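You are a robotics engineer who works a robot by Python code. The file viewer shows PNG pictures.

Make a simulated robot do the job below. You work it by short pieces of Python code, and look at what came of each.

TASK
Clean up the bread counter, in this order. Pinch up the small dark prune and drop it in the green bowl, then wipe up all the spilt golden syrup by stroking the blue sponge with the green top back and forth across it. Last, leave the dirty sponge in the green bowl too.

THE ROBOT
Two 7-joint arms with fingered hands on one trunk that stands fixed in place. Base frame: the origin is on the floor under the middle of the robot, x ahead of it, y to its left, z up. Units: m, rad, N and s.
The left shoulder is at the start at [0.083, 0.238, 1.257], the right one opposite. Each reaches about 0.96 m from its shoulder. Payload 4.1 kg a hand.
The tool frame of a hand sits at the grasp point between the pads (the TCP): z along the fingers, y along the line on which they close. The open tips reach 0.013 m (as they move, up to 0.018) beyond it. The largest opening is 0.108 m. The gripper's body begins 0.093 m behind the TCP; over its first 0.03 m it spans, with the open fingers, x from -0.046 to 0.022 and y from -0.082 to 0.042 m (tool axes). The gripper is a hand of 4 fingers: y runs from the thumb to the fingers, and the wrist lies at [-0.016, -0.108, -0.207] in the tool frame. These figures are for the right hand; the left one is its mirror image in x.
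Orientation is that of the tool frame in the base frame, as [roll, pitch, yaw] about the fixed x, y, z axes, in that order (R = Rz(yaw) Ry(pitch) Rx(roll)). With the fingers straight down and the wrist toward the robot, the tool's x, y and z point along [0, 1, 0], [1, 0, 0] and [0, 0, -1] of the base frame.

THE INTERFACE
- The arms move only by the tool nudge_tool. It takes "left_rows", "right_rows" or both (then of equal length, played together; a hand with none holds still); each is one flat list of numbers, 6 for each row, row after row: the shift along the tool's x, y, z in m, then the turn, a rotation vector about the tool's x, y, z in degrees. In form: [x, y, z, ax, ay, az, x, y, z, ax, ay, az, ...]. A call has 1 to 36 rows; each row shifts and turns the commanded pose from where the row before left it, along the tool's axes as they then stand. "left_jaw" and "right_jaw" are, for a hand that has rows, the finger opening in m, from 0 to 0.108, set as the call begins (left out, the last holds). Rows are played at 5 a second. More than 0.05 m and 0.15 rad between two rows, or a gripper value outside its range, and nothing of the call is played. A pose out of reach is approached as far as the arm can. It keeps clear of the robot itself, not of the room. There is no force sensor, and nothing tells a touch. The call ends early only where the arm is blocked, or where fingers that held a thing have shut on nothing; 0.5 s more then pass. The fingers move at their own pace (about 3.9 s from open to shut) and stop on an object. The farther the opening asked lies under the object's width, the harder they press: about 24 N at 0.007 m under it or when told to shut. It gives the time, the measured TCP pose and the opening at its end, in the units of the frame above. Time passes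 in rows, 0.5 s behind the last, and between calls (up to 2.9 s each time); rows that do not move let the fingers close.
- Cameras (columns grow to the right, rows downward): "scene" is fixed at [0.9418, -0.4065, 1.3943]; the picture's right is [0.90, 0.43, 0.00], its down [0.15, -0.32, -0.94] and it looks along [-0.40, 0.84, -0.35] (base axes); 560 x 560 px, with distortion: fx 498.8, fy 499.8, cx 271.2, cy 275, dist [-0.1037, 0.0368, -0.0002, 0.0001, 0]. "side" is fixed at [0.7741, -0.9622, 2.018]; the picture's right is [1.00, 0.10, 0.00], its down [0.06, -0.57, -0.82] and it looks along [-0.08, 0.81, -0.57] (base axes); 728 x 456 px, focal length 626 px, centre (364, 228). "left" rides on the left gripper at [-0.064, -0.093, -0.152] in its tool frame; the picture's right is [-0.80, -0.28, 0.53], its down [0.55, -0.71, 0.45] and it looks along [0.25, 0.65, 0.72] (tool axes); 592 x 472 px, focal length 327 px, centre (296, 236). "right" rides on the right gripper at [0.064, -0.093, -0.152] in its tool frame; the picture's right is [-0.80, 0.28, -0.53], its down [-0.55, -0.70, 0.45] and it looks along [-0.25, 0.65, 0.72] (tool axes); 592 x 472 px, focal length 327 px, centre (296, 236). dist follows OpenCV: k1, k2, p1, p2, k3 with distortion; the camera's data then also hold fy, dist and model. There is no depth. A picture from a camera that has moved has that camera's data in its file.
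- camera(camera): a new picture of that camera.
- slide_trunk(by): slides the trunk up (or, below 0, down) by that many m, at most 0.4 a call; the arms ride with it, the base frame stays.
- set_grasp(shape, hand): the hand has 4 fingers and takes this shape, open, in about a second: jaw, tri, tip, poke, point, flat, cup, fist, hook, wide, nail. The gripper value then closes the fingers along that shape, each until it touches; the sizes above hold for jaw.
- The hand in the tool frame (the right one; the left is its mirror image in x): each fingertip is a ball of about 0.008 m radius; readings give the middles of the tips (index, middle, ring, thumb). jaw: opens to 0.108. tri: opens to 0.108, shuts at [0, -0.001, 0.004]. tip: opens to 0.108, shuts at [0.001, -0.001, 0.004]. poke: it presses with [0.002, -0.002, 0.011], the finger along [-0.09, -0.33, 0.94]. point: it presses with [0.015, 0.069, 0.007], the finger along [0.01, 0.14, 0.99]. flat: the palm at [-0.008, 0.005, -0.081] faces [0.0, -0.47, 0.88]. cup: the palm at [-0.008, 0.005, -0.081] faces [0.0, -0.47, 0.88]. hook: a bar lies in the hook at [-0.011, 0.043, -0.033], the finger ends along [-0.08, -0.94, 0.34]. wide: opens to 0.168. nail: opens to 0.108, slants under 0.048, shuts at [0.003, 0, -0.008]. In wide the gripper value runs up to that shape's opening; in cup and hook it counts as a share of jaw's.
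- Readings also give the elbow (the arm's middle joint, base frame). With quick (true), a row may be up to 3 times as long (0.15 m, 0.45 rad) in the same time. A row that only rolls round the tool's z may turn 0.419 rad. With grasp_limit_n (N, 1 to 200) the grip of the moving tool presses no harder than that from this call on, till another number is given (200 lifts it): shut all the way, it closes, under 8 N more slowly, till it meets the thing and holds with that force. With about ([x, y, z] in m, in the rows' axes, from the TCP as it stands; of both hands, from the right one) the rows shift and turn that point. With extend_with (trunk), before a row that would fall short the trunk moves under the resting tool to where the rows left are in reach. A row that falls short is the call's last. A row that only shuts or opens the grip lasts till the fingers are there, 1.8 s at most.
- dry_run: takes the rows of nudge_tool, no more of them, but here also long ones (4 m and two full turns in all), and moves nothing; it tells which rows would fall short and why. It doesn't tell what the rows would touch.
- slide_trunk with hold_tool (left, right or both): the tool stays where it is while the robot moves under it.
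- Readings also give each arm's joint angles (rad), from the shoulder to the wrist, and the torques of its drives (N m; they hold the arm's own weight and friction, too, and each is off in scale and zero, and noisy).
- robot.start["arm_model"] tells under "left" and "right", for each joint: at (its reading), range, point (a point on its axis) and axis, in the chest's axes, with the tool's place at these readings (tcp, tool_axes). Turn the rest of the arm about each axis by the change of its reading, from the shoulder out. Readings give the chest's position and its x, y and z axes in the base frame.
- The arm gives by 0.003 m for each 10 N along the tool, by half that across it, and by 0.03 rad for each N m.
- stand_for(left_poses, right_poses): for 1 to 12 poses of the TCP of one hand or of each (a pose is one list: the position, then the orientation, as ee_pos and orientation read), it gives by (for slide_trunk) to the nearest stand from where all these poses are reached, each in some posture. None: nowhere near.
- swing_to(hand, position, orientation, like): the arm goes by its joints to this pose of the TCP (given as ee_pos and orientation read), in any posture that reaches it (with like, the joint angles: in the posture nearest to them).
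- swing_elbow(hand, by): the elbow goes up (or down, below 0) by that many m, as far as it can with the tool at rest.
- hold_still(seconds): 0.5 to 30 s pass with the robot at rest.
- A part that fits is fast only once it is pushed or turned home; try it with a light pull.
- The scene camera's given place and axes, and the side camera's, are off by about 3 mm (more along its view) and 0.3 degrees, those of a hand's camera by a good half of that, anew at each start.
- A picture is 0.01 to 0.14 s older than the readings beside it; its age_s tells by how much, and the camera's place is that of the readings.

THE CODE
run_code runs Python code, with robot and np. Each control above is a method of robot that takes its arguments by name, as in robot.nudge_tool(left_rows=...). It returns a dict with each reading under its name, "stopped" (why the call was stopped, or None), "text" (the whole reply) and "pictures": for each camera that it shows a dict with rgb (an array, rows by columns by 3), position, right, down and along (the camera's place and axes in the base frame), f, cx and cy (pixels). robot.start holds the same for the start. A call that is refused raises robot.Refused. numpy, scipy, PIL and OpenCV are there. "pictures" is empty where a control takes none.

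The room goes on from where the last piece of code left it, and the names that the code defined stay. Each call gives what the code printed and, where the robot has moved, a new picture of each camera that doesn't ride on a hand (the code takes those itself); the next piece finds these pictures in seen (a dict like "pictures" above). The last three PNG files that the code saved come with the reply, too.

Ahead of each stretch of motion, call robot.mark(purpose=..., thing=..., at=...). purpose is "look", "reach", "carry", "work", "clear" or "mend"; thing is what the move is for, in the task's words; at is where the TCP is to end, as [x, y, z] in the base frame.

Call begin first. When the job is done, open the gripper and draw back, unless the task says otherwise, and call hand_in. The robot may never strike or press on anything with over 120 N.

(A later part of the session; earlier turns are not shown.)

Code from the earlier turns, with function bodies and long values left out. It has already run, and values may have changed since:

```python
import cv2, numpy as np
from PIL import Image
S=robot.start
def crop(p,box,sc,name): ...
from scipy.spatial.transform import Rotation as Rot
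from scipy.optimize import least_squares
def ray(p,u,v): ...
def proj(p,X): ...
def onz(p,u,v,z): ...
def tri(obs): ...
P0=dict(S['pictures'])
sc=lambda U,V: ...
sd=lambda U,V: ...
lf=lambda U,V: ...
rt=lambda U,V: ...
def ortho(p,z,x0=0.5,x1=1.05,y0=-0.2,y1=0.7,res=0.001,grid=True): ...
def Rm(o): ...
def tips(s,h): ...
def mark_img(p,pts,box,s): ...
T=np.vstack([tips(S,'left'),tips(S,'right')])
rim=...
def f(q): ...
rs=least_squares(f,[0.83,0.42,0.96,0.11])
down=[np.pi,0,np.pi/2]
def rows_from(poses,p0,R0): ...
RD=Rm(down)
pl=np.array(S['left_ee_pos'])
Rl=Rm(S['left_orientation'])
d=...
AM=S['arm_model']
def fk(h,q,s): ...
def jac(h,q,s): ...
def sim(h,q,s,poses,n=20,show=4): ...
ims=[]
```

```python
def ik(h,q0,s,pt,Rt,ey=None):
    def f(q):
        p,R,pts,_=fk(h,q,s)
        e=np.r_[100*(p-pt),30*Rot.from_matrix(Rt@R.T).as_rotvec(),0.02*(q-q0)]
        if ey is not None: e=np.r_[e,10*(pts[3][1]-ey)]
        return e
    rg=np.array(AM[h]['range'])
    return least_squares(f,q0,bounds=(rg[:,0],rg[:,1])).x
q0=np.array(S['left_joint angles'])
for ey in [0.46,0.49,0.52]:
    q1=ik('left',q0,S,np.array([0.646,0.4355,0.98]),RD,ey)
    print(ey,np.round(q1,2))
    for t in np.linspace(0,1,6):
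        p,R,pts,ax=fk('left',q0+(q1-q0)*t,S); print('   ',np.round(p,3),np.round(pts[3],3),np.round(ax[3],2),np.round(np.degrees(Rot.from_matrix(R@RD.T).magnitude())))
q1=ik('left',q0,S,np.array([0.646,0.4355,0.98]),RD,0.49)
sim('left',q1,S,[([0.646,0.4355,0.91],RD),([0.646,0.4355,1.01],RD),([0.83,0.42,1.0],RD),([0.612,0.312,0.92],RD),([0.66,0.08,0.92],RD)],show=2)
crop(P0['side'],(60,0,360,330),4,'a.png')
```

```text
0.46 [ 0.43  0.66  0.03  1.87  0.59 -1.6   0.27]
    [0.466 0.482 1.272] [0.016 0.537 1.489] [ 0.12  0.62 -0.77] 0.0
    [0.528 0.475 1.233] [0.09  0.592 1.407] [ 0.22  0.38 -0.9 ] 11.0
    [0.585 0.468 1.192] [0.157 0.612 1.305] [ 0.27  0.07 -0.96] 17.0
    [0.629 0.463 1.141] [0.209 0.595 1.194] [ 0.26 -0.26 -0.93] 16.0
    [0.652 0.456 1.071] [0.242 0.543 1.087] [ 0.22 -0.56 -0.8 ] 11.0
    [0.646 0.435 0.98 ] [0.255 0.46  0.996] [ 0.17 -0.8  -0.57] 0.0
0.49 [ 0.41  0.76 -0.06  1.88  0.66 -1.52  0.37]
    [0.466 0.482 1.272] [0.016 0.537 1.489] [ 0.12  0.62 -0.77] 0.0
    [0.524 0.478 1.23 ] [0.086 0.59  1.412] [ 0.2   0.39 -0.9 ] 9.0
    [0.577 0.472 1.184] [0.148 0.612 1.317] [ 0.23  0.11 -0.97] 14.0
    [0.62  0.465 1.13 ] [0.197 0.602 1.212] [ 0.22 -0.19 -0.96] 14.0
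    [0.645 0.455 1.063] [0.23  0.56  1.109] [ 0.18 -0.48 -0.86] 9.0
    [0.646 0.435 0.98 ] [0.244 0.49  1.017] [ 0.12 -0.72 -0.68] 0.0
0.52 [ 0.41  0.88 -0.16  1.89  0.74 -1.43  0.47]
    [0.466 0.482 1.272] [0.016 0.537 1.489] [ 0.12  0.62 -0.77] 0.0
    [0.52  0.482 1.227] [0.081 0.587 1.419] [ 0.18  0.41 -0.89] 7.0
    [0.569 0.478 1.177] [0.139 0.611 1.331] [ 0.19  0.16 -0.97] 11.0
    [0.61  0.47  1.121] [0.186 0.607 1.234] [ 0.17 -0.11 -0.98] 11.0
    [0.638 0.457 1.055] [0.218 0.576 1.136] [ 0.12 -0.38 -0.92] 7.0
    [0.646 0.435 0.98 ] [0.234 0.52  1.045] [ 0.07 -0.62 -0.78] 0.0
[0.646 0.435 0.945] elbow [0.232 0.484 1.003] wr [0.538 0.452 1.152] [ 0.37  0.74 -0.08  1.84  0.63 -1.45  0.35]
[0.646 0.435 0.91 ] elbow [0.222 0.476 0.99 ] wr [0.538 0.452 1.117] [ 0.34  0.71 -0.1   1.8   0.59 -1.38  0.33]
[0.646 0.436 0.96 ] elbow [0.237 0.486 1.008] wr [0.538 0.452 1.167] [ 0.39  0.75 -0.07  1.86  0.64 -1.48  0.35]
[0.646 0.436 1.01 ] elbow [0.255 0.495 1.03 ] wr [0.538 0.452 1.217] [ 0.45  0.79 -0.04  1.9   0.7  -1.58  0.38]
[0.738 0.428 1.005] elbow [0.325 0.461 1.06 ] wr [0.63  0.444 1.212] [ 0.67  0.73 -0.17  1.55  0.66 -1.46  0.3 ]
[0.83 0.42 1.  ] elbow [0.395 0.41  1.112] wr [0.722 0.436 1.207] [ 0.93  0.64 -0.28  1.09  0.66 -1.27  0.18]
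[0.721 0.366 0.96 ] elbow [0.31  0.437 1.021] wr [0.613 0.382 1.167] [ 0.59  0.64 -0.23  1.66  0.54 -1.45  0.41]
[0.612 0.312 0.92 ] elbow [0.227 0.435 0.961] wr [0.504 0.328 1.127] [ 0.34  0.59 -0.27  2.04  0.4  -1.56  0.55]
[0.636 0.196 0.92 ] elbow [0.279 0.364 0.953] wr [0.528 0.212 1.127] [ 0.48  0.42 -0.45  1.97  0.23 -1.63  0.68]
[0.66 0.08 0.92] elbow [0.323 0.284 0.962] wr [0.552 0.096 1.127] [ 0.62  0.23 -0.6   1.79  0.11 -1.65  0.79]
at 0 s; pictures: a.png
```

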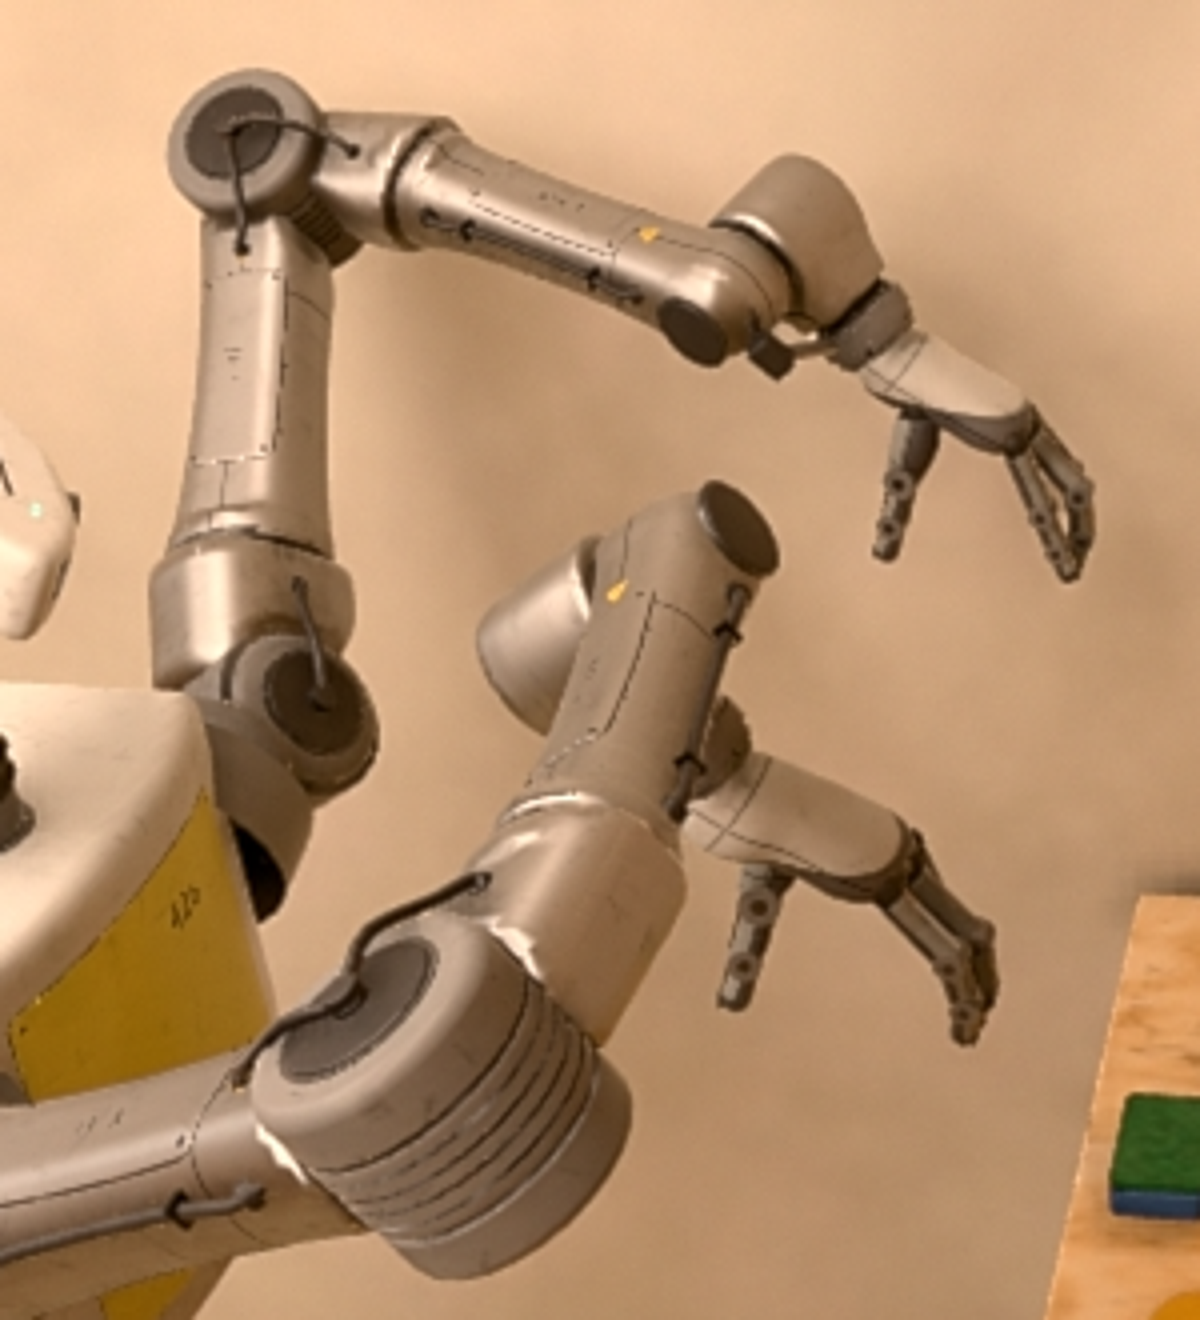

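```python
def ikz(h,q0,s,pt,Rt,ez):
    def f(q):
        p,R,pts,_=fk(h,q,s)
        return np.r_[100*(p-pt),30*Rot.from_matrix(Rt@R.T).as_rotvec(),0.02*(q-q0),10*(pts[3][2]-ez)]
    rg=np.array(AM[h]['range'])
    return least_squares(f,q0,bounds=(rg[:,0],rg[:,1])).x
for ez in [1.35,1.39,1.42]:
    q1=ikz('left',q0,S,np.array([0.646,0.4355,0.98]),RD,ez)
    print(ez,np.round(q1,2))
    for t in np.linspace(0,1,6):
        p,R,pts,ax=fk('left',q0+(q1-q0)*t,S); print('   ',np.round(p,3),np.round(pts[3],3),np.round(ax[3],2),np.round(np.degrees(Rot.from_matrix(R@RD.T).magnitude())))
q1=ikz('left',q0,S,np.array([0.646,0.4355,0.98]),RD,1.40)
sim('left',q1,S,[([0.646,0.4355,0.91],RD),([0.646,0.4355,1.01],RD),([0.83,0.42,1.0],RD),([0.612,0.312,0.92],RD),([0.66,0.08,0.92],RD)],show=2)
print('curved')
sim('left',q0,S,[([0.62,0.40,1.24],RD),([0.67,0.39,1.12],RD),([0.646,0.4355,0.98],RD),([0.646,0.4355,0.91],RD)],show=4)
```

```text
1.35 [ 1.5   1.48 -2.01  1.92  0.8  -0.52  1.3 ]
    [0.466 0.482 1.272] [0.016 0.537 1.489] [ 0.12  0.62 -0.77] 0.0
    [0.505 0.522 1.217] [0.043 0.575 1.438] [ 0.01  0.47 -0.88] 10.0
    [0.547 0.531 1.15 ] [0.086 0.598 1.393] [-0.1   0.34 -0.94] 14.0
    [0.588 0.511 1.082] [0.141 0.604 1.362] [-0.24  0.28 -0.93] 14.0
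    [0.622 0.474 1.024] [0.202 0.594 1.347] [-0.36  0.3  -0.88] 9.0
    [0.646 0.436 0.98 ] [0.261 0.569 1.35 ] [-0.45  0.41 -0.79] 0.0
1.39 [ 1.77  1.41 -2.4   1.89  0.63 -0.37  1.57]
    [0.466 0.482 1.272] [0.016 0.537 1.489] [ 0.12  0.62 -0.77] 0.0
    [0.511 0.527 1.21 ] [0.044 0.579 1.431] [-0.01  0.45 -0.9 ] 13.0
    [0.56  0.529 1.135] [0.095 0.6   1.386] [-0.15  0.31 -0.94] 19.0
    [0.604 0.498 1.064] [0.159 0.601 1.362] [-0.31  0.29 -0.91] 18.0
    [0.633 0.457 1.011] [0.224 0.582 1.363] [-0.44  0.38 -0.81] 11.0
    [0.646 0.436 0.98 ] [0.28  0.547 1.39 ] [-0.52  0.55 -0.66] 0.0
1.42 [ 1.86  1.36 -2.57  1.86  0.48 -0.29  1.76]
    [0.466 0.482 1.272] [0.016 0.537 1.489] [ 0.12  0.62 -0.77] 0.0
    [0.516 0.53  1.208] [0.046 0.581 1.428] [-0.02  0.43 -0.9 ] 15.0
    [0.57  0.529 1.128] [0.101 0.602 1.382] [-0.18  0.3  -0.94] 21.0
    [0.615 0.491 1.057] [0.17  0.599 1.361] [-0.35  0.3  -0.89] 20.0
    [0.641 0.448 1.005] [0.237 0.575 1.37 ] [-0.48  0.42 -0.77] 13.0
    [0.646 0.435 0.98 ] [0.291 0.533 1.407] [-0.55  0.61 -0.58] 0.0
[0.646 0.435 0.945] elbow [0.294 0.545 1.37 ] wr [0.538 0.452 1.152] [ 1.67  1.37 -2.39  1.83  0.44 -0.33  1.74]
[0.646 0.435 0.91 ] elbow [0.3   0.548 1.34 ] wr [0.538 0.452 1.117] [ 1.53  1.35 -2.3   1.78  0.35 -0.34  1.8 ]
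[0.646 0.435 0.96 ] elbow [0.29  0.543 1.383] wr [0.538 0.452 1.167] [ 1.74  1.38 -2.44  1.85  0.49 -0.33  1.71]
[0.646 0.435 1.01 ] elbow [0.279 0.532 1.425] wr [0.538 0.452 1.217] [ 1.96  1.38 -2.6   1.9   0.65 -0.31  1.61]
[0.738 0.428 1.005] elbow [0.36  0.464 1.422] wr [0.63  0.444 1.212] [ 1.91  1.1  -2.65  1.6   0.88 -0.12  1.59]
[0.83 0.42 1.  ] elbow [0.441 0.348 1.384] wr [0.722 0.436 1.207] [ 1.84  0.69 -3.05  1.16  1.12  0.31  1.81]
[0.721 0.366 0.96 ] elbow [0.363 0.485 1.376] wr [0.613 0.382 1.167] [ 1.73  1.14 -2.37  1.7   0.7  -0.36  1.69]
[0.612 0.312 0.92 ] elbow [0.331 0.525 1.344] wr [0.504 0.328 1.127] [ 1.57  1.26 -2.24  2.06  0.34 -0.67  1.93]
[0.636 0.196 0.92 ] elbow [0.402 0.449 1.337] wr [0.528 0.212 1.127] [ 1.61  0.99 -2.18  2.03  0.48 -0.83  2.02]
[0.66 0.08 0.92] elbow [0.452 0.353 1.329] wr [0.552 0.096 1.127] [ 1.66  0.72 -2.1   1.91  0.65 -0.91  2.06]
curved
[0.505 0.461 1.264] elbow [0.064 0.565 1.458] wr [0.396 0.477 1.471] [ 0.47  2.14 -0.24  2.17  1.79 -0.93  0.65]
[0.543 0.441 1.256] elbow [0.106 0.557 1.465] wr [0.435 0.457 1.463] [-0.07  2.14  0.26  2.09  1.74 -0.9   0.72]
[0.582 0.42  1.248] elbow [0.143 0.518 1.506] wr [0.473 0.437 1.455] [-0.3   2.32  0.36  2.    1.8  -0.74  0.73]
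[0.62 0.4  1.24] elbow [0.184 0.485 1.523] wr [0.512 0.416 1.447] [-0.47  2.44  0.45  1.9   1.86 -0.65  0.74]
[0.633 0.398 1.21 ] elbow [0.203 0.476 1.521] wr [0.524 0.414 1.417] [-0.55  2.49  0.44  1.9   1.8  -0.55  0.8 ]
[0.645 0.395 1.18 ] elbow [0.224 0.466 1.518] wr [0.537 0.411 1.387] [-0.63  2.53  0.42  1.89  1.73 -0.46  0.87]
[0.658 0.393 1.15 ] elbow [0.246 0.454 1.512] wr [0.549 0.409 1.357] [-0.71  2.58  0.4   1.87  1.65 -0.37  0.96]
[0.67 0.39 1.12] elbow [0.268 0.444 1.502] wr [0.562 0.406 1.327] [-0.79  2.63  0.39  1.84  1.53 -0.29  1.09]
[0.664 0.401 1.085] elbow [0.272 0.463 1.48 ] wr [0.556 0.418 1.292] [-0.88  2.59  0.4   1.85  1.27 -0.26  1.28]
[0.658 0.413 1.05 ] elbow [0.273 0.488 1.451] wr [0.55  0.429 1.257] [-1.02  2.52  0.48  1.83  1.06 -0.28  1.39]
[0.652 0.424 1.015] elbow [0.273 0.507 1.421] wr [0.544 0.44  1.222] [-1.16  2.48  0.57  1.81  0.9  -0.29  1.47]
[0.646 0.435 0.98 ] elbow [0.273 0.521 1.392] wr [0.538 0.452 1.187] [-1.32  2.45  0.67  1.77  0.75 -0.29  1.55]
[0.646 0.435 0.962] elbow [0.276 0.524 1.377] wr [0.538 0.452 1.169] [-1.4   2.45  0.72  1.74  0.69 -0.29  1.59]
[0.646 0.435 0.945] elbow [0.279 0.526 1.362] wr [0.538 0.452 1.152] [-1.47  2.46  0.78  1.71  0.62 -0.29  1.62]
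[0.646 0.435 0.927] elbow [0.283 0.528 1.348] wr [0.538 0.452 1.134] [-1.55  2.47  0.83  1.68  0.57 -0.29  1.66]
[0.646 0.435 0.91 ] elbow [0.285 0.529 1.333] wr [0.538 0.452 1.117] [-1.62  2.48  0.88  1.65  0.51 -0.29  1.69]
at 0 s; pictures: none, as the robot has not moved
```

```python
def cyl(c,a,r,hs):
    a=a/np.linalg.norm(a);b=np.cross(a,[1,0,0]);b/=np.linalg.norm(b);d=np.cross(a,b)
    t=np.linspace(0,2*np.pi,36,endpoint=False)[:,None]
    return np.vstack([c+h*a+r*(np.cos(t)*b+np.sin(t)*d) for h in hs]+[c+h*a for h in hs])
_,_,pts,ax=fk('left',q0,S); _,_,ptr,axr=fk('right',S['right_joint angles'],S)
C=cyl(np.array(S['left_elbow']),ax[3],0.048,[-0.05,0.05]);Cr=cyl(np.array(S['right_elbow']),axr[3],0.048,[-0.05,0.05])
Image.fromarray(np.hstack([mark_img(P0['scene'],C,(40,0,140,100),5),mark_img(P0['side'],C,(75,0,175,100),5),mark_img(P0['side'],Cr,(120,225,220,325),5)])).save('a.png')
crop(P0['left'],(240,160,520,472),4,'b.png')
print(ptr)
```

```text
[[ 0.0689 -0.1655  1.2533]
 [ 0.0892 -0.2304  1.2815]
 [ 0.1883 -0.2612  1.3305]
 [ 0.4257 -0.3032  1.4518]
 [ 0.4442 -0.197   1.4751]
 [ 0.3725  0.0244  1.4537]
 [ 0.4057  0.0244  1.4097]]
at 0 s; pictures: a.png, b.png
```

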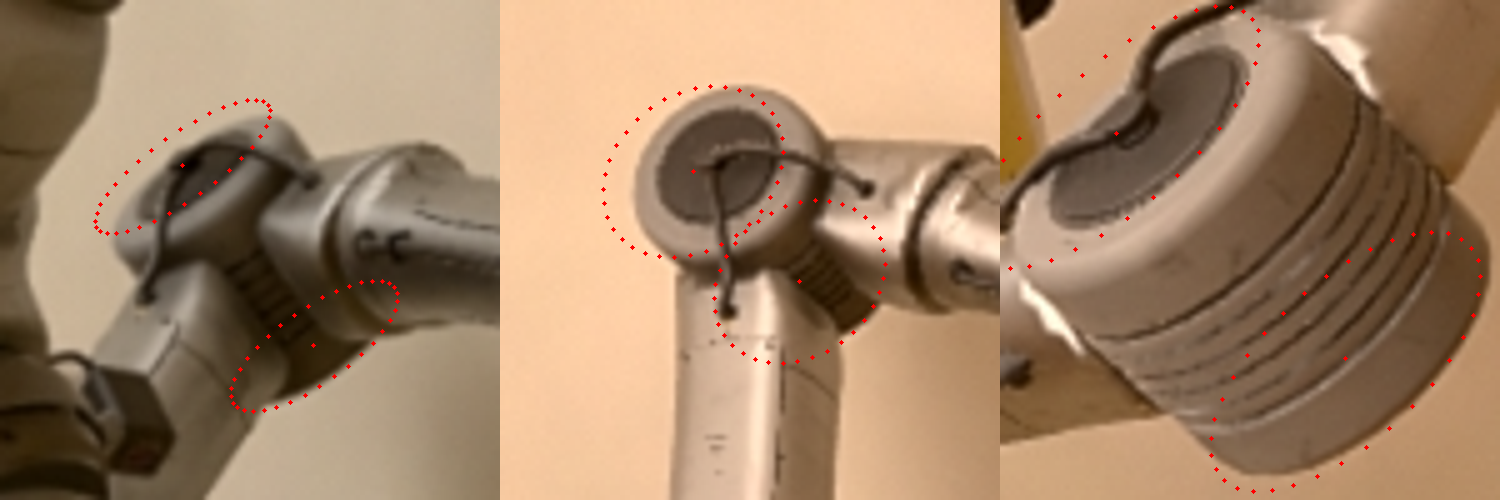

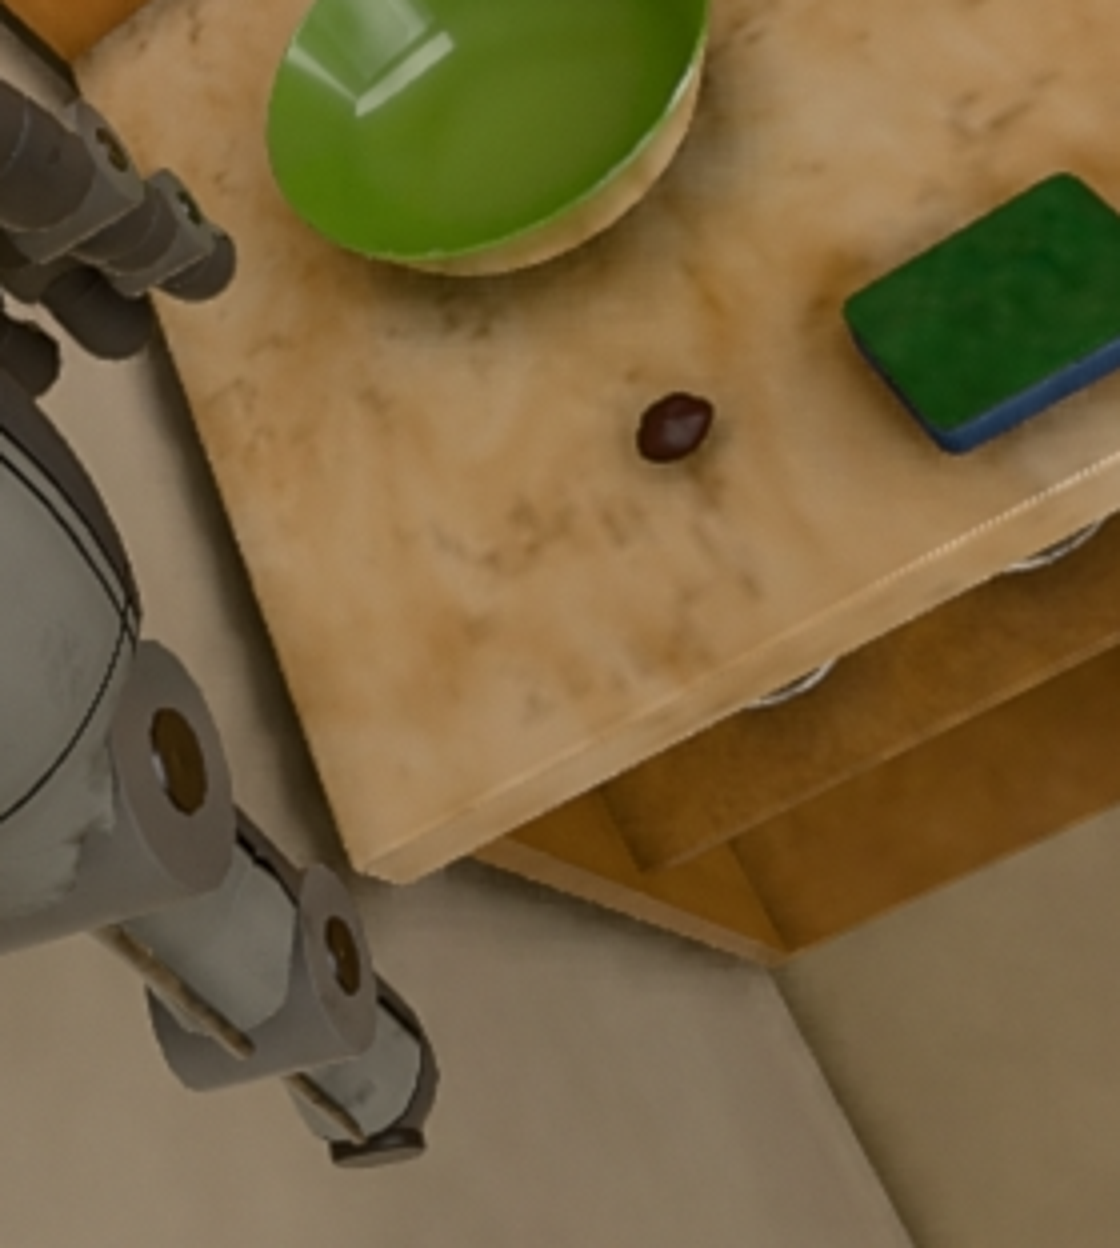

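```python
print([onz(P0['left'],240+U/4,160+V/4,0) for U,V in [(770,968),(845,1105),(920,1248),(783,962)]])
def Rt(yaw,tilt=0,roll=0): return Rot.from_euler('ZYX',[yaw,-tilt,roll],degrees=True).as_matrix()@RD
def eul(R): return [float(x) for x in Rot.from_matrix(R).as_euler('xyz')]
B=np.array([0.8283,0.4186]);sh=np.array([0.082,-0.238]);u=(B-sh)/np.linalg.norm(B-sh)
for tilt in [25,35,45,55]:
    for r in [0.04,0.05,0.06,0.07,0.08,0.09]:
        p=list(B-u*r)+[1.015]
        t=robot.stand_for(right_poses=[[float(x) for x in p]+eul(Rt(37,tilt))])['text']
        if 'None' not in t: print(tilt,r,t);break
for tilt in [0,10,20,30]:
    print('prune',tilt,robot.stand_for(right_poses=[[0.646,0.4355,0.912]+eul(Rt(45,tilt))])['text'])
```

```text
[array([0.5885, 0.658 , 0.    ]), array([0.4725, 0.6566, 0.    ]), array([0.3667, 0.6577, 0.    ]), array([0.5884, 0.6447, 0.    ])]
35 0.09 by: -0.1
45 0.07 by: -0.2
55 0.07 by: -0.3
prune 0 by: None
prune 10 by: None
prune 20 by: None
prune 30 by: None
at 0 s; pictures: scene, side
```

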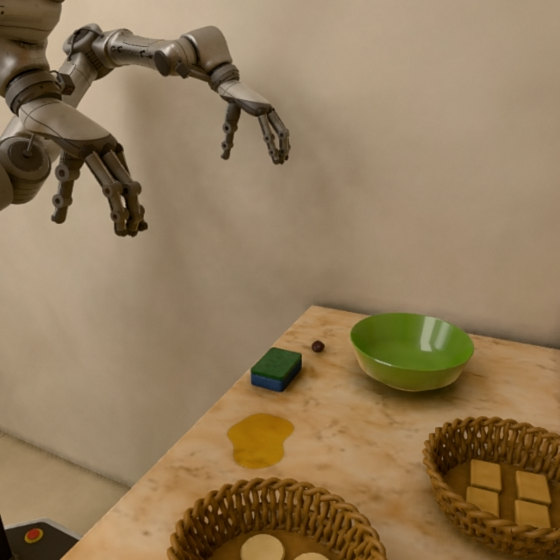

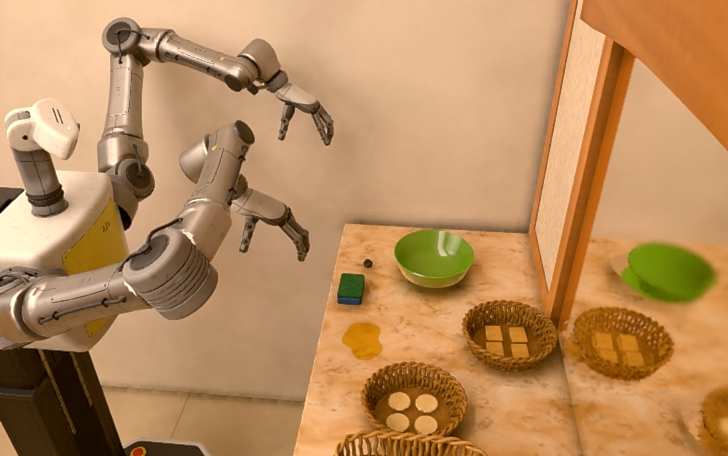

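```python
def shifted(s,dz):
    s2=dict(s); s2['chest position']=list(np.array(s['chest position'])+[0,0,dz]); return s2
def ikm(h,q0,s,pt,Rt_,mg=0.25):
    rg=np.array(AM[h]['range'])
    def f(q):
        p,R,pts,_=fk(h,q,s)
        return np.r_[300*(p-pt),100*Rot.from_matrix(Rt_@R.T).as_rotvec(),0.02*(q-q0),np.maximum(0,mg-(q-rg[:,0])),np.maximum(0,mg-(rg[:,1]-q))]
    q=least_squares(f,np.clip(q0,rg[:,0]+1e-3,rg[:,1]-1e-3),bounds=(rg[:,0],rg[:,1])).x
    p,R,pts,_=fk(h,q,s)
    return q,np.linalg.norm(p-pt),min((q-rg[:,0]).min(),(rg[:,1]-q).min()),pts
qg=np.array([-0.7,2.5,0.4,1.87,1.65,-0.37,0.96])
for dz in [-0.2,-0.25,-0.3]:
    s=shifted(S,dz);print(dz)
    for n,p,R in [('pre',[0.646,0.4355,0.97],Rt(0)),('grasp',[0.646,0.4355,0.912],Rt(0)),('grasp t8',[0.646,0.4355,0.912],Rt(0,8)),('lift',[0.68,0.4355,1.01],Rt(0,10)),
                  ('bowl30',[0.80,0.44,1.0],Rt(0,30)),('bowl40',[0.81,0.44,1.0],Rt(0,40)),('bowl20',[0.78,0.44,0.99],Rt(0,20))]:
        q,e,m,pts=ikm('left',qg,s,np.array(p),R);print('  ',n,np.round(q,2),round(e,4),round(m,2),np.round(pts[3],3))
    qr=np.array(S['right_joint angles'])
    for n,p,R in [('sp',[0.612,0.312,0.92],Rt(0)),('w',[0.66,0.08,0.92],Rt(0)),('bowl',list(B-u*0.06)+[1.015],Rt(37,45))]:
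        q,e,m,pts=ikm('right',qr,s,np.array(p),R);print('  R',n,np.round(q,2),round(e,4),round(m,2),np.round(pts[3],3))
```

```text
-0.2
   pre [-0.9   2.32  0.79  1.83  1.6  -0.67  0.78] 0.0 0.25 [0.211 0.529 1.254]
   grasp [-0.93  2.37  0.64  1.86  1.44 -0.49  0.95] 0.0 0.19 [0.228 0.519 1.253]
   grasp t8 [-0.9   2.32  0.52  1.93  0.94 -0.37  1.37] 0.0 0.25 [0.21  0.534 1.247]
   lift [-0.87  2.32  0.76  1.81  1.42 -0.55  0.92] 0.0 0.25 [0.208 0.528 1.258]
   bowl30 [-1.15  2.52  0.69  1.26 -0.54 -0.02  2.87] 0.0022 0.0 [0.285 0.493 1.227]
   bowl40 [-1.15  2.53  0.64  1.32 -0.65 -0.28  3.  ] 0.0075 0.0 [0.286 0.492 1.226]
   bowl20 [-1.05  2.54  0.63  1.51  0.93 -0.17  1.46] 0.0 0.03 [0.281 0.482 1.248]
  R sp [ 1.91 -0.11 -1.3   0.71 -1.95  1.38 -1.89] 0.0 0.29 [ 0.405 -0.021  1.144]
  R w [ 1.73  0.5  -1.34  1.39 -1.98  1.38 -1.84] 0.0 0.63 [ 0.465 -0.256  1.157]
  R bowl [ 1.86 -0.1  -1.42  0.46 -2.32  0.31 -2.1 ] 0.0 0.31 [ 0.415 -0.032  1.125]
-0.25
   pre [-0.82  2.32  0.83  1.77  1.72 -0.78  0.68] 0.0 0.25 [0.204 0.525 1.215]
   grasp [-0.9   2.32  0.77  1.83  1.58 -0.65  0.8 ] 0.0 0.24 [0.213 0.528 1.204]
   grasp t8 [-0.74  2.32  0.49  1.94  1.23 -0.44  1.13] 0.0 0.25 [0.195 0.528 1.217]
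   lift [-0.8   2.32  0.82  1.75  1.58 -0.66  0.77] 0.0 0.25 [0.202 0.524 1.218]
   bowl30 [-1.05  2.5   0.65  1.38  0.25 -0.09  2.1 ] 0.0 0.06 [0.273 0.491 1.196]
   bowl40 [-1.15  2.48  0.77  1.25 -0.72 -0.13  3.  ] 0.0006 0.0 [0.275 0.501 1.177]
   bowl20 [-1.    2.51  0.77  1.5   1.38 -0.31  0.99] 0.0 0.06 [0.27  0.484 1.208]
  R sp [ 1.99 -0.1  -1.26  0.66 -1.91  1.42 -1.95] 0.0 0.3 [ 0.397 -0.019  1.12 ]
  R w [ 1.79  0.52 -1.3   1.36 -1.92  1.42 -1.9 ] 0.0 0.58 [ 0.459 -0.255  1.131]
  R bowl [ 1.89 -0.08 -1.32  0.4  -2.12  0.32 -2.38] 0.0 0.32 [ 0.413 -0.033  1.091]
-0.3
   pre [-0.8   2.32  0.93  1.7   1.8  -0.91  0.6 ] 0.0 0.25 [0.201 0.522 1.171]
   grasp [-0.83  2.32  0.82  1.78  1.71 -0.76  0.69] 0.0 0.25 [0.205 0.525 1.164]
   grasp t8 [-0.62  2.32  0.51  1.91  1.48 -0.53  0.92] 0.0 0.25 [0.183 0.524 1.181]
   lift [-0.8   2.32  0.95  1.67  1.69 -0.79  0.66] 0.0 0.25 [0.202 0.522 1.171]
   bowl30 [-0.98  2.49  0.75  1.46  0.98 -0.22  1.35] 0.0 0.08 [0.263 0.489 1.16 ]
   bowl40 [-1.08  2.47  0.77  1.25 -0.48 -0.07  2.76] 0.0 0.07 [0.266 0.501 1.14 ]
   bowl20 [-0.98  2.5   0.9   1.44  1.59 -0.45  0.74] 0.0 0.07 [0.265 0.483 1.165]
  R sp [ 2.06 -0.09 -1.22  0.58 -1.87  1.46 -2.03] 0.0 0.31 [ 0.385 -0.013  1.095]
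  R w [ 1.85  0.53 -1.26  1.31 -1.87  1.47 -1.96] 0.0 0.54 [ 0.452 -0.252  1.105]
  R bowl [ 1.93 -0.1  -1.18  0.3  -1.95  0.35 -2.68] 0.0 0.26 [ 0.405 -0.024  1.053]
at 0 s; pictures: none, as the robot has not moved
```

```python
s=shifted(S,-0.25)
pre=np.array([0.615,0.4355,0.975])
q1,e,m,pts=ikm('left',np.array([-0.6,2.42,0.5,1.87,1.65,-0.5,0.8]),s,pre,RD,mg=0.18);print(q1,e,m)
ft=np.array(S['left_fingertips'])
for t in np.linspace(0,1,9):
    p,R,pts,ax=fk('left',q0+(q1-q0)*t,s); T=p+ft@R.T
    print(np.round(p,3),'elb',np.round(pts[3],3),'wr',np.round(pts[5],3),'ang',np.round(np.degrees(Rot.from_matrix(R@RD.T).magnitude())),'tips',np.round(T.min(0),3),np.round(T.max(0),3))
print(robot.dry_run(left_rows=rows_from([([0.58,0.43,1.27],RD),([0.646,0.4355,1.162],RD),([0.67,0.4355,1.26],Rt(0,5)),([0.79,0.44,1.23],Rt(0,27))],pl,Rl))['text'])
print(robot.dry_run(left_rows=rows_from([([0.58,0.43,1.27],RD),([0.646,0.4355,1.162],RD),([0.67,0.4355,1.26],Rt(0,5)),([0.85,0.40,1.25],RD)],pl,Rl))['text'])
```

```text
[-0.5226  2.3379  0.4967  1.8884  1.791  -0.6881  0.6926] 6.089984452743478e-09 0.22768981322405368
[0.466 0.482 1.022] elb [0.016 0.537 1.239] wr [0.358 0.498 1.229] ang 0.0 tips [0.405 0.473 1.018] [0.529 0.51  1.023]
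[0.483 0.483 1.026] elb [0.033 0.532 1.25 ] wr [0.374 0.493 1.232] ang 2.0 tips [0.422 0.475 1.022] [0.546 0.512 1.027]
[0.501 0.482 1.027] elb [0.051 0.527 1.258] wr [0.392 0.487 1.233] ang 3.0 tips [0.44  0.475 1.023] [0.564 0.511 1.029]
[0.52  0.478 1.025] elb [0.071 0.523 1.263] wr [0.41  0.481 1.232] ang 3.0 tips [0.459 0.471 1.022] [0.582 0.508 1.028]
[0.54  0.472 1.02 ] elb [0.091 0.52  1.265] wr [0.43  0.474 1.227] ang 4.0 tips [0.478 0.465 1.017] [0.602 0.501 1.023]
[0.559 0.465 1.013] elb [0.113 0.517 1.265] wr [0.45  0.468 1.22 ] ang 3.0 tips [0.498 0.457 1.01 ] [0.622 0.493 1.016]
[0.579 0.456 1.003] elb [0.134 0.515 1.262] wr [0.469 0.461 1.21 ] ang 3.0 tips [0.517 0.447 0.999] [0.641 0.484 1.005]
[0.597 0.446 0.99 ] elb [0.155 0.515 1.255] wr [0.489 0.456 1.197] ang 2.0 tips [0.536 0.437 0.986] [0.66  0.474 0.992]
[0.615 0.435 0.975] elb [0.175 0.515 1.246] wr [0.507 0.452 1.182] ang 0.0 tips [0.553 0.427 0.971] [0.678 0.464 0.976]
every row is in reach
left fingertips at the last pose, as now bent (base frame): [[0.845, 0.431, 1.257], [0.846, 0.45, 1.257], [0.844, 0.468, 1.261], [0.736, 0.447, 1.203]]
every row is in reach
left fingertips at the last pose, as now bent (base frame): [[0.91, 0.391, 1.249], [0.911, 0.41, 1.249], [0.911, 0.428, 1.253], [0.788, 0.407, 1.25]]
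at 0 s; pictures: scene, side
```

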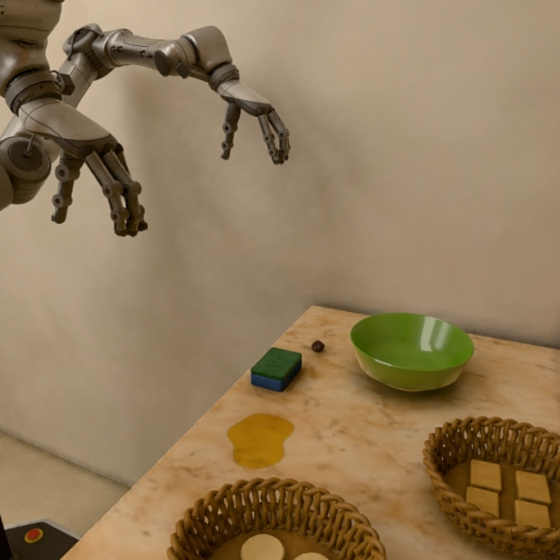

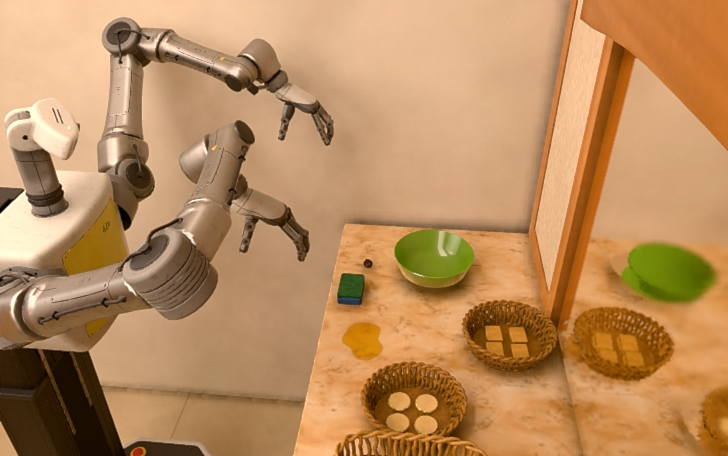

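```python
def show(r,h):
    print('t',r['time'],'stop',r['stopped'],'pos',r[h+'_ee_pos'],'ori',r[h+'_orientation'],'w',r[h+'_width'])
    print('  q',r[h+'_joint angles'],'tau',r[h+'_joint torques'],'elbow',r[h+'_elbow'],'chest',r['chest position'])
    print('  tips',r[h+'_fingertips'])
robot.mark(purpose='reach',thing='small dark prune',at=[0.645,0.4355,0.914])
r=robot.slide_trunk(by=-0.25);show(r,'left');show(r,'right')
P1={k:robot.camera(camera=k)['pictures'][k] for k in ['left','right','scene','side']};s1=r
assert r['stopped'] is None and r['left_joint angles'][1]>2.2
r=robot.set_grasp(shape='tip',hand='left');show(r,'left')
r=robot.swing_to(hand='left',position=[float(x) for x in pre],orientation=eul(RD),like=[float(x) for x in q1]);show(r,'left')
P2=robot.camera(camera='left')['pictures']['left'];s2=r
crop(P1['left'],(0,0,592,472),2,'a.png');crop(P2,(0,0,592,472),2,'b.png');crop(P1['right'],(0,0,592,472),2,'c.png')
```

```text
t 3.6 stop None pos [0.4714, 0.4848, 1.0201] ori [-3.138, 0.0, 1.57] w 0.1078
  q [0.649, 2.297, -0.482, 2.206, 1.944, -0.831, 0.506] tau [5.63, 13.95, 6.51, -5.11, -1.22, 0.82, 0.2] elbow [0.0203, 0.5378, 1.2381] chest [0.0037, 0.0021, 1.0036]
  tips [[-0.0087, 0.0616, 0.0035], [0.0102, 0.0615, 0.0041], [0.028, 0.0627, -0.0007], [0.0072, -0.0616, 0.0018]]
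t 3.6 stop None pos [0.4858, 0.0422, 0.9955] ori [-3.14, 0.001, 1.571] w 0.1078
  q [1.932, 0.691, -1.162, 1.881, -1.726, 1.688, -1.55] tau [19.62, 6.17, 11.04, -3.62, 0.03, 0.03, 0.07] elbow [0.4276, -0.3004, 1.2024] chest [0.0037, 0.0021, 1.0036]
  tips [[0.009, 0.0609, 0.0041], [-0.0099, 0.0621, 0.0042], [-0.028, 0.0627, -0.0005], [-0.0069, -0.061, 0.0017]]
t 4.5 stop None pos [0.4714, 0.4846, 1.0198] ori [-3.138, 0.0, 1.57] w 0.101
  q [0.649, 2.297, -0.482, 2.208, 1.944, -0.831, 0.506] tau [5.64, 14.84, 6.51, -4.74, -1.16, 0.76, 0.1] elbow [0.0203, 0.5378, 1.2381] chest [0.0038, 0.0021, 1.0036]
  tips [[-0.0011, 0.0604, 0.0033], [0.0104, -0.0042, -0.0476], [0.0274, -0.0073, -0.0559], [0.0072, -0.0616, 0.0018]]
t 7.8 stop None pos [0.6158, 0.4356, 0.9759] ori [-3.138, -0.001, 1.568] w 0.1007
  q [-0.501, 2.327, 0.492, 1.902, 1.785, -0.702, 0.696] tau [12.74, 11.66, 6.87, -4.72, -1.17, 0.68, 0.15] elbow [0.1719, 0.5161, 1.2438] chest [0.0031, 0.0021, 1.0029]
  tips [[-0.0011, 0.0604, 0.0033], [0.01, -0.0039, -0.0518], [0.0265, -0.0069, -0.0606], [0.0072, -0.0616, 0.0018]]
at 8 s; pictures: scene, side, a.png, b.png, c.png
```

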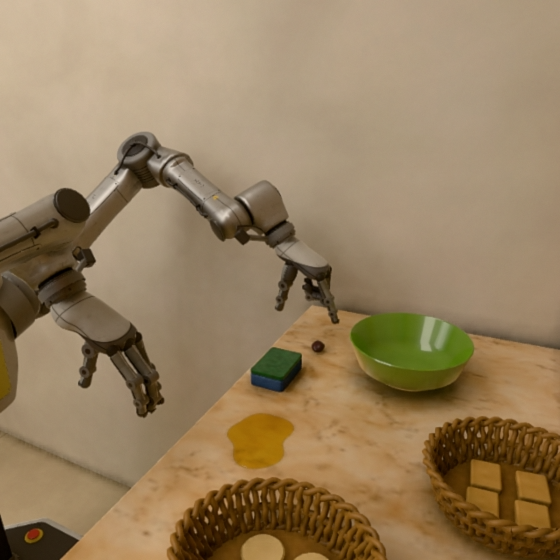

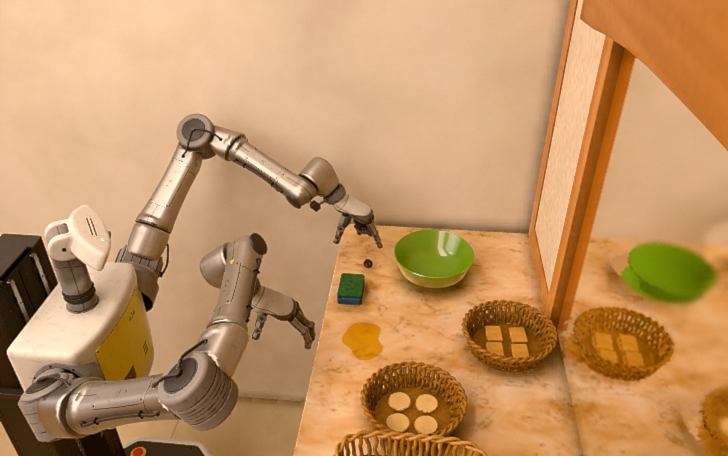

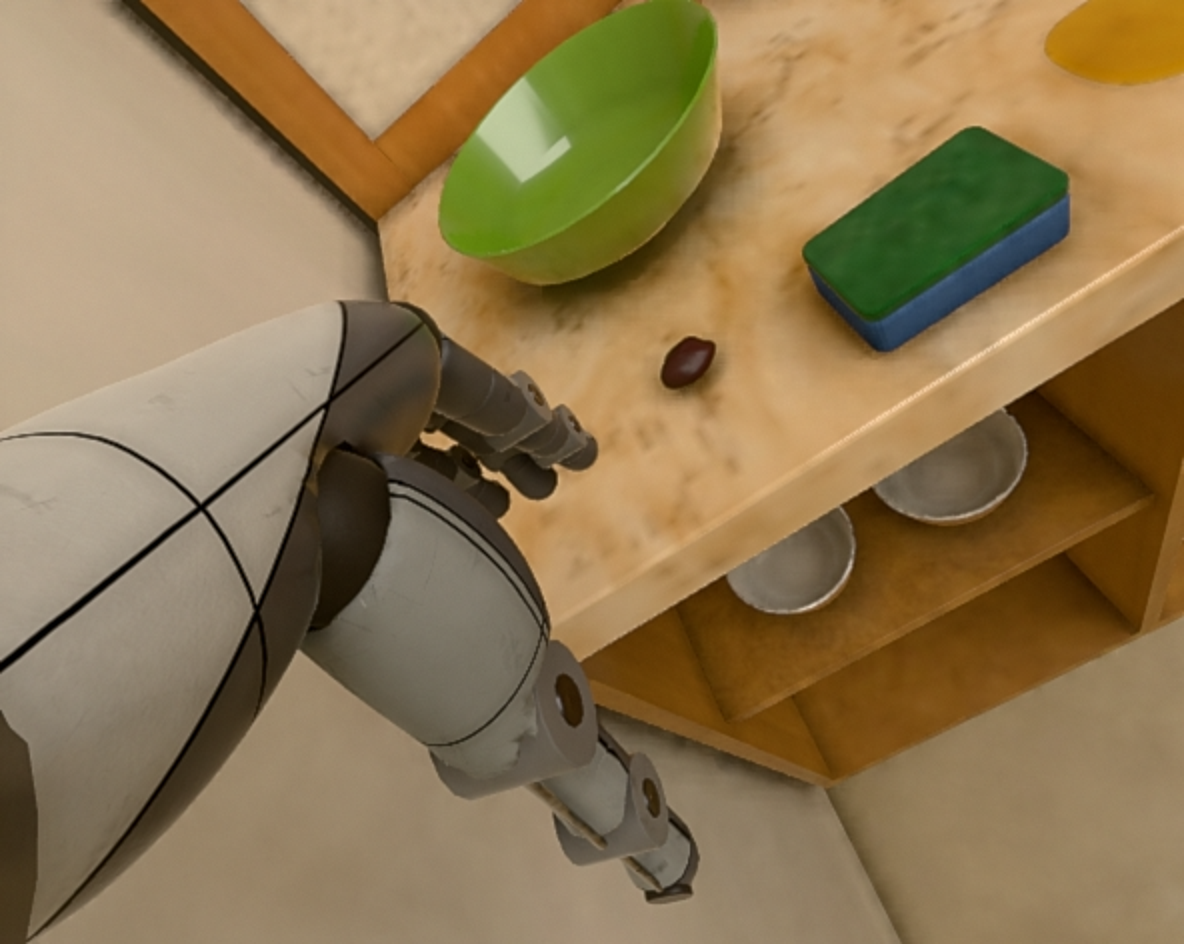

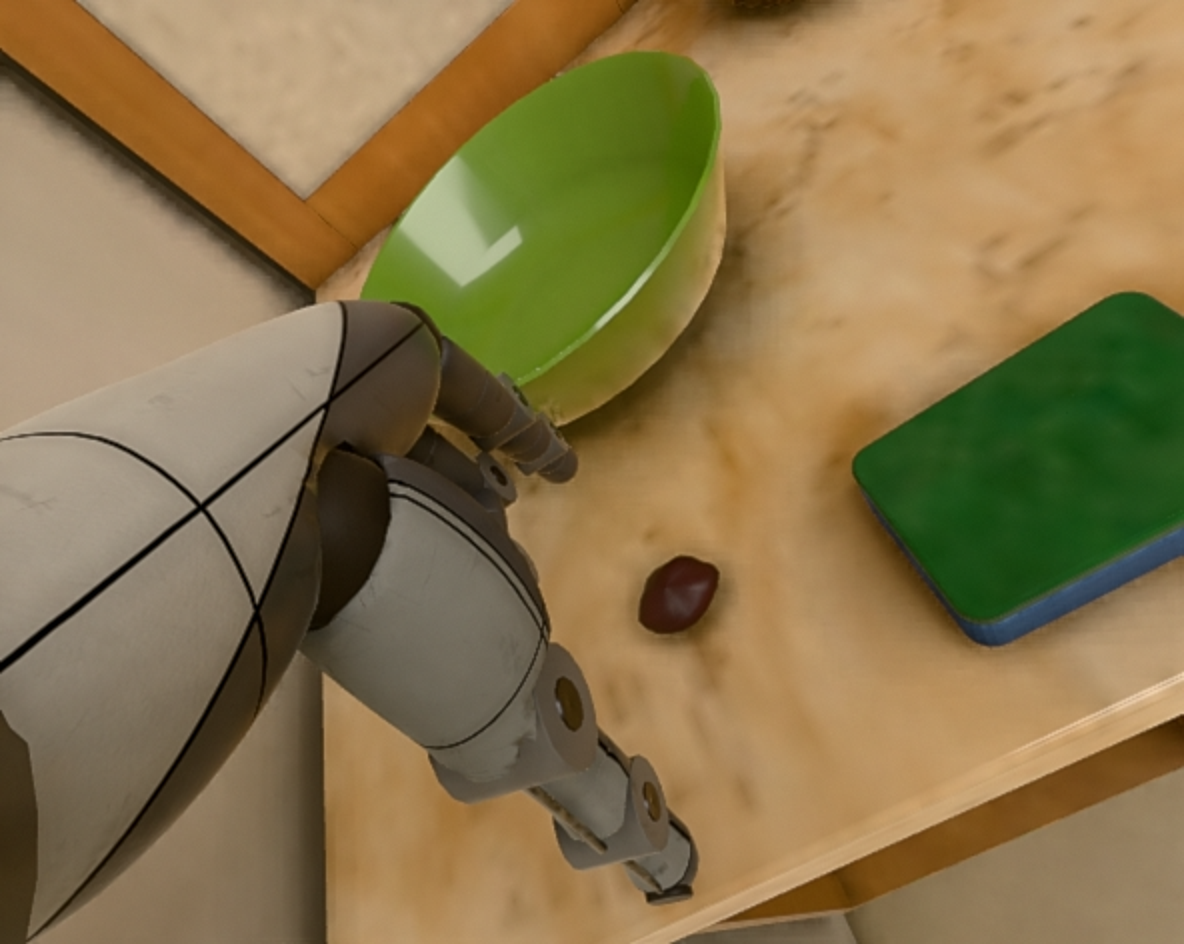

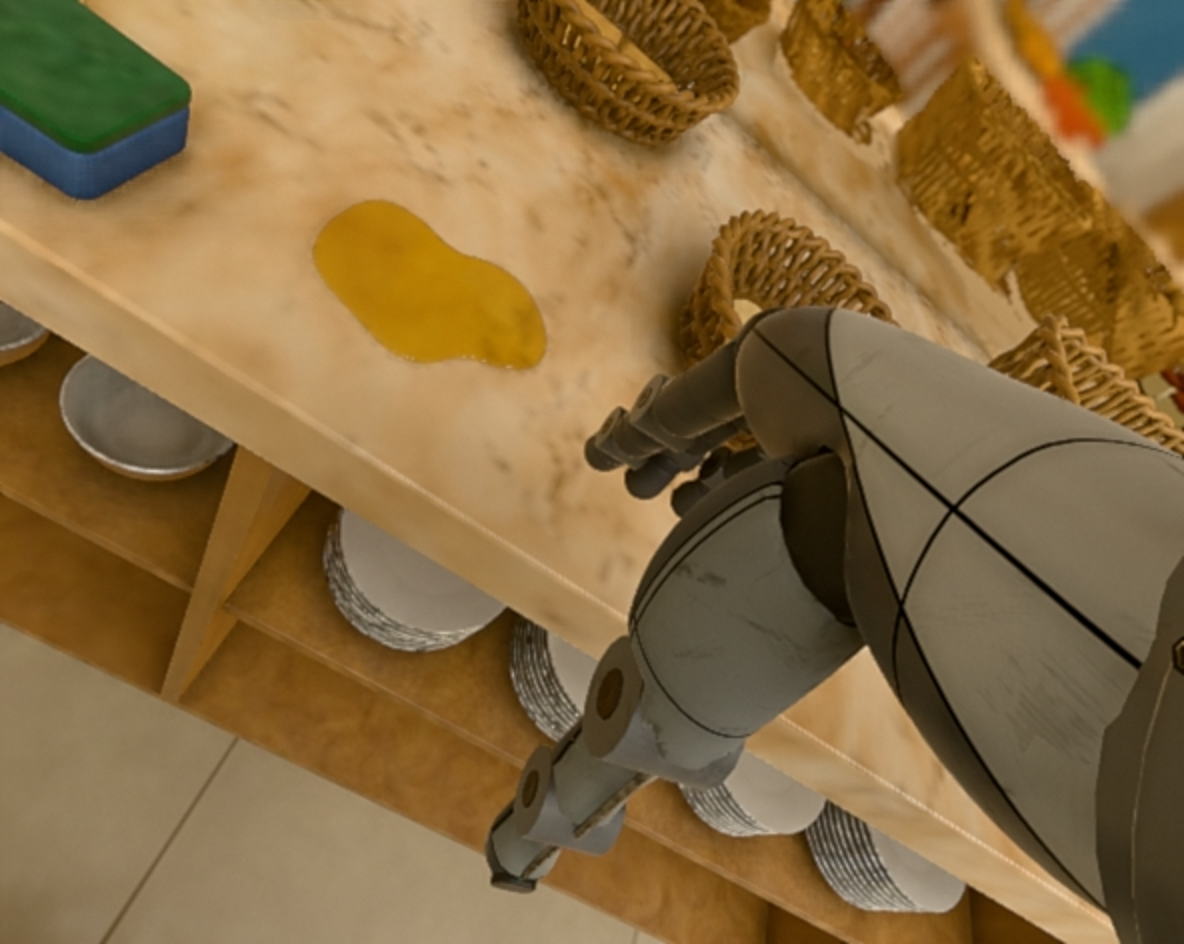

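```python
views=[('scene',P0['scene']),('side',P0['side']),('left',P0['left']),('left',P1['left']),('left',P2),('right',P0['right']),('right',P1['right'])]
def patch(p,x,y,z,h,res=0.001):
    im=ortho(p,z,x-h+1e-6,x+h,y-h+1e-6,y+h,res,grid=False).astype(np.float32)
    ok=(im.sum(2)>0).all(); g=np.log(im[...,1]+im[...,2]+10)
    return cv2.GaussianBlur(g,(0,0),1.5)-cv2.GaussianBlur(g,(0,0),8),ok
tracks=[]
for (x,y,ref) in [(0.615,0.44,4),(0.635,0.485,3),(0.735,0.245,2),(0.77,0.2,2),(0.70,0.42,4),(0.69,0.185,6),(0.625,0.175,6),(0.69,0.09,6),(0.62,0.13,6),(0.84,0.27,2),(0.6,0.05,6)]:
    a,ok=patch(views[ref][1],x,y,.9,0.032); a=a[10:-10,10:-10]; ob=[]
    for i,(k,p) in enumerate(views):
        b,ok=patch(p,x,y,.9,0.032)
        if not ok: continue
        c=cv2.matchTemplate(b,a,cv2.TM_CCOEFF_NORMED); c2=cv2.resize(c,None,fx=5,fy=5,interpolation=cv2.INTER_CUBIC)
        rr,cc=np.unravel_index(c2.argmax(),c2.shape); dr,dc=(rr-2)/5-10,(cc-2)/5-10
        if c2.max()>0.72 and abs(dr)<8 and abs(dc)<8: ob.append((i,*proj(p,[x-dr*.001,y-dc*.001,.9])))
    print(x,y,[o[0] for o in ob])
    if len(ob)>=3 and (x,y)!=(0.615,0.44): tracks.append(((x,y),ob))
def blob(p,X,h):
    u,v=proj(p,X).astype(int); g=p['rgb'][v-h:v+h+1,u-h:u+h+1,1].astype(float); m=(g<0.42*np.median(g)+12).astype(np.uint8)
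    cs=max(cv2.findContours(m,cv2.RETR_EXTERNAL,cv2.CHAIN_APPROX_NONE)[0],key=cv2.contourArea);M=cv2.moments(cv2.convexHull(cs))
    return M['m10']/M['m00']+u-h+.5,M['m01']/M['m00']+v-h+.5
pr=[(i,*blob(views[i][1],[0.645,0.4355,0.909],h)) for i,h in zip(range(5),[12,8,18,24,32])];print(pr)
print(tri([(views[i][1],u_,v_) for i,u_,v_ in pr]))
def corr(p,d):
    A=np.array([p['right'],p['down'],p['along']]).T; A2=A@Rot.from_rotvec(d[3:]).as_matrix()
    q=dict(p);q['position']=p['position']+A@d[:3];q['right'],q['down'],q['along']=A2.T;return q
names=['scene','side','left','right']
sig={'scene':[.003,.003,.005]+[.004]*3,'side':[.003,.003,.005]+[.004]*3,'left':[.0015,.0015,.002]+[.003]*3,'right':[.0015,.0015,.002]+[.003]*3}
known=[]
def res(x):
    D={n:x[6*i:6*i+6] for i,n in enumerate(names)};nv=len(views)
    E=x[24:24+6*nv].reshape(nv,6); V=[corr(p,D[k]+E[i]) for i,(k,p) in enumerate(views)]
    y=x[24+6*nv:]; out=[D[n]/sig[n] for n in names]+[(E/([.0007]*3+[.001]*3)).ravel()]
    for i,u_,v_ in pr: out.append((proj(V[i],y[1:4])-[u_,v_])/0.6)
    for j,(_,ob) in enumerate(tracks):
        for i,u_,v_ in ob: out.append((proj(V[i],[y[4+2*j],y[5+2*j],y[0]])-[u_,v_])/0.5)
    for i,X,u_,v_,sg in known: out.append((proj(V[i],X)-[u_,v_])/sg)
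    return np.concatenate(out)
x0=np.r_[np.zeros(24+6*len(views)),0.9,0.645,0.4355,0.909,np.array([t[0] for t in tracks]).ravel()]
ba=least_squares(res,x0,loss='soft_l1',x_scale=0.001); n0=24+6*len(views)
print(ba.x[:24].reshape(4,6),ba.x[n0:n0+4],np.sqrt(np.diag(np.linalg.inv(ba.jac.T@ba.jac)))[n0:n0+4],ba.cost)
def ballimg(p,pts,box,s,r=0.008):
    im=mark_img(p,pts,box,s)
    for X in np.atleast_2d(pts):
        u_,v_=proj(p,X);cv2.circle(im,(int((u_-box[0])*s),int((v_-box[1])*s)),int(s*r*p['f']/((X-p['position'])@p['along'])),(0,255,255),1)
    return im
Image.fromarray(np.hstack([ballimg(P2,tips(s2,'left'),(230,170,380,472),4),ballimg(P1['right'],tips(s1,'right'),(220,170,370,472),4)])).save('a.png')
Image.fromarray(np.hstack([ballimg(seen['scene'],tips(s2,'left'),(265,270,355,360),7),ballimg(seen['side'],tips(s2,'left'),(315,190,405,280),7)])).save('b.png')
```

```text
0.615 0.44 [2, 3, 4]
0.635 0.485 [3]
0.735 0.245 [0, 1, 2, 3, 4, 5, 6]
0.77 0.2 [0, 1, 2, 4, 5, 6]
0.7 0.42 [0, 1, 2, 3, 4]
0.69 0.185 [0, 1, 2, 5, 6]
0.625 0.175 [0, 1, 5, 6]
0.69 0.09 [0, 1, 5, 6]
0.62 0.13 [0, 1, 5, 6]
0.84 0.27 [0, 1, 2, 3, 4, 5]
0.6 0.05 [0, 1, 5, 6]
[(0, np.float64(318.14878048780486), np.float64(347.10325203252034)), (1, np.float64(368.03639846743295), np.float64(264.0287356321839)), (2, np.float64(408.5546334716459), np.float64(267.15076071922545)), (3, np.float64(344.20429104477614), np.float64(182.318407960199)), (4, np.float64(339.33362068965516), np.float64(298.0885057471264))]
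(array([0.6454, 0.4349, 0.9052]), [array([0.2, 0.3]), array([-1.6,  1. ]), array([-0.4, -0.9]), array([-1.2, -0.2]), array([-3.5, -1.2])])
[[-0.0015  0.0007 -0.0006 -0.0008  0.0014  0.0013]
 [-0.0006  0.0009 -0.0008 -0.0019 -0.0023 -0.0006]
 [-0.0003 -0.0002  0.001   0.0009  0.0014 -0.0018]
 [ 0.     -0.0002 -0.0009 -0.0005  0.0002 -0.0023]] [0.8981 0.645  0.4337 0.9042] [0.0018 0.0018 0.0016 0.0021] 8.064382936855356
at 8 s; pictures: a.png, b.png
```

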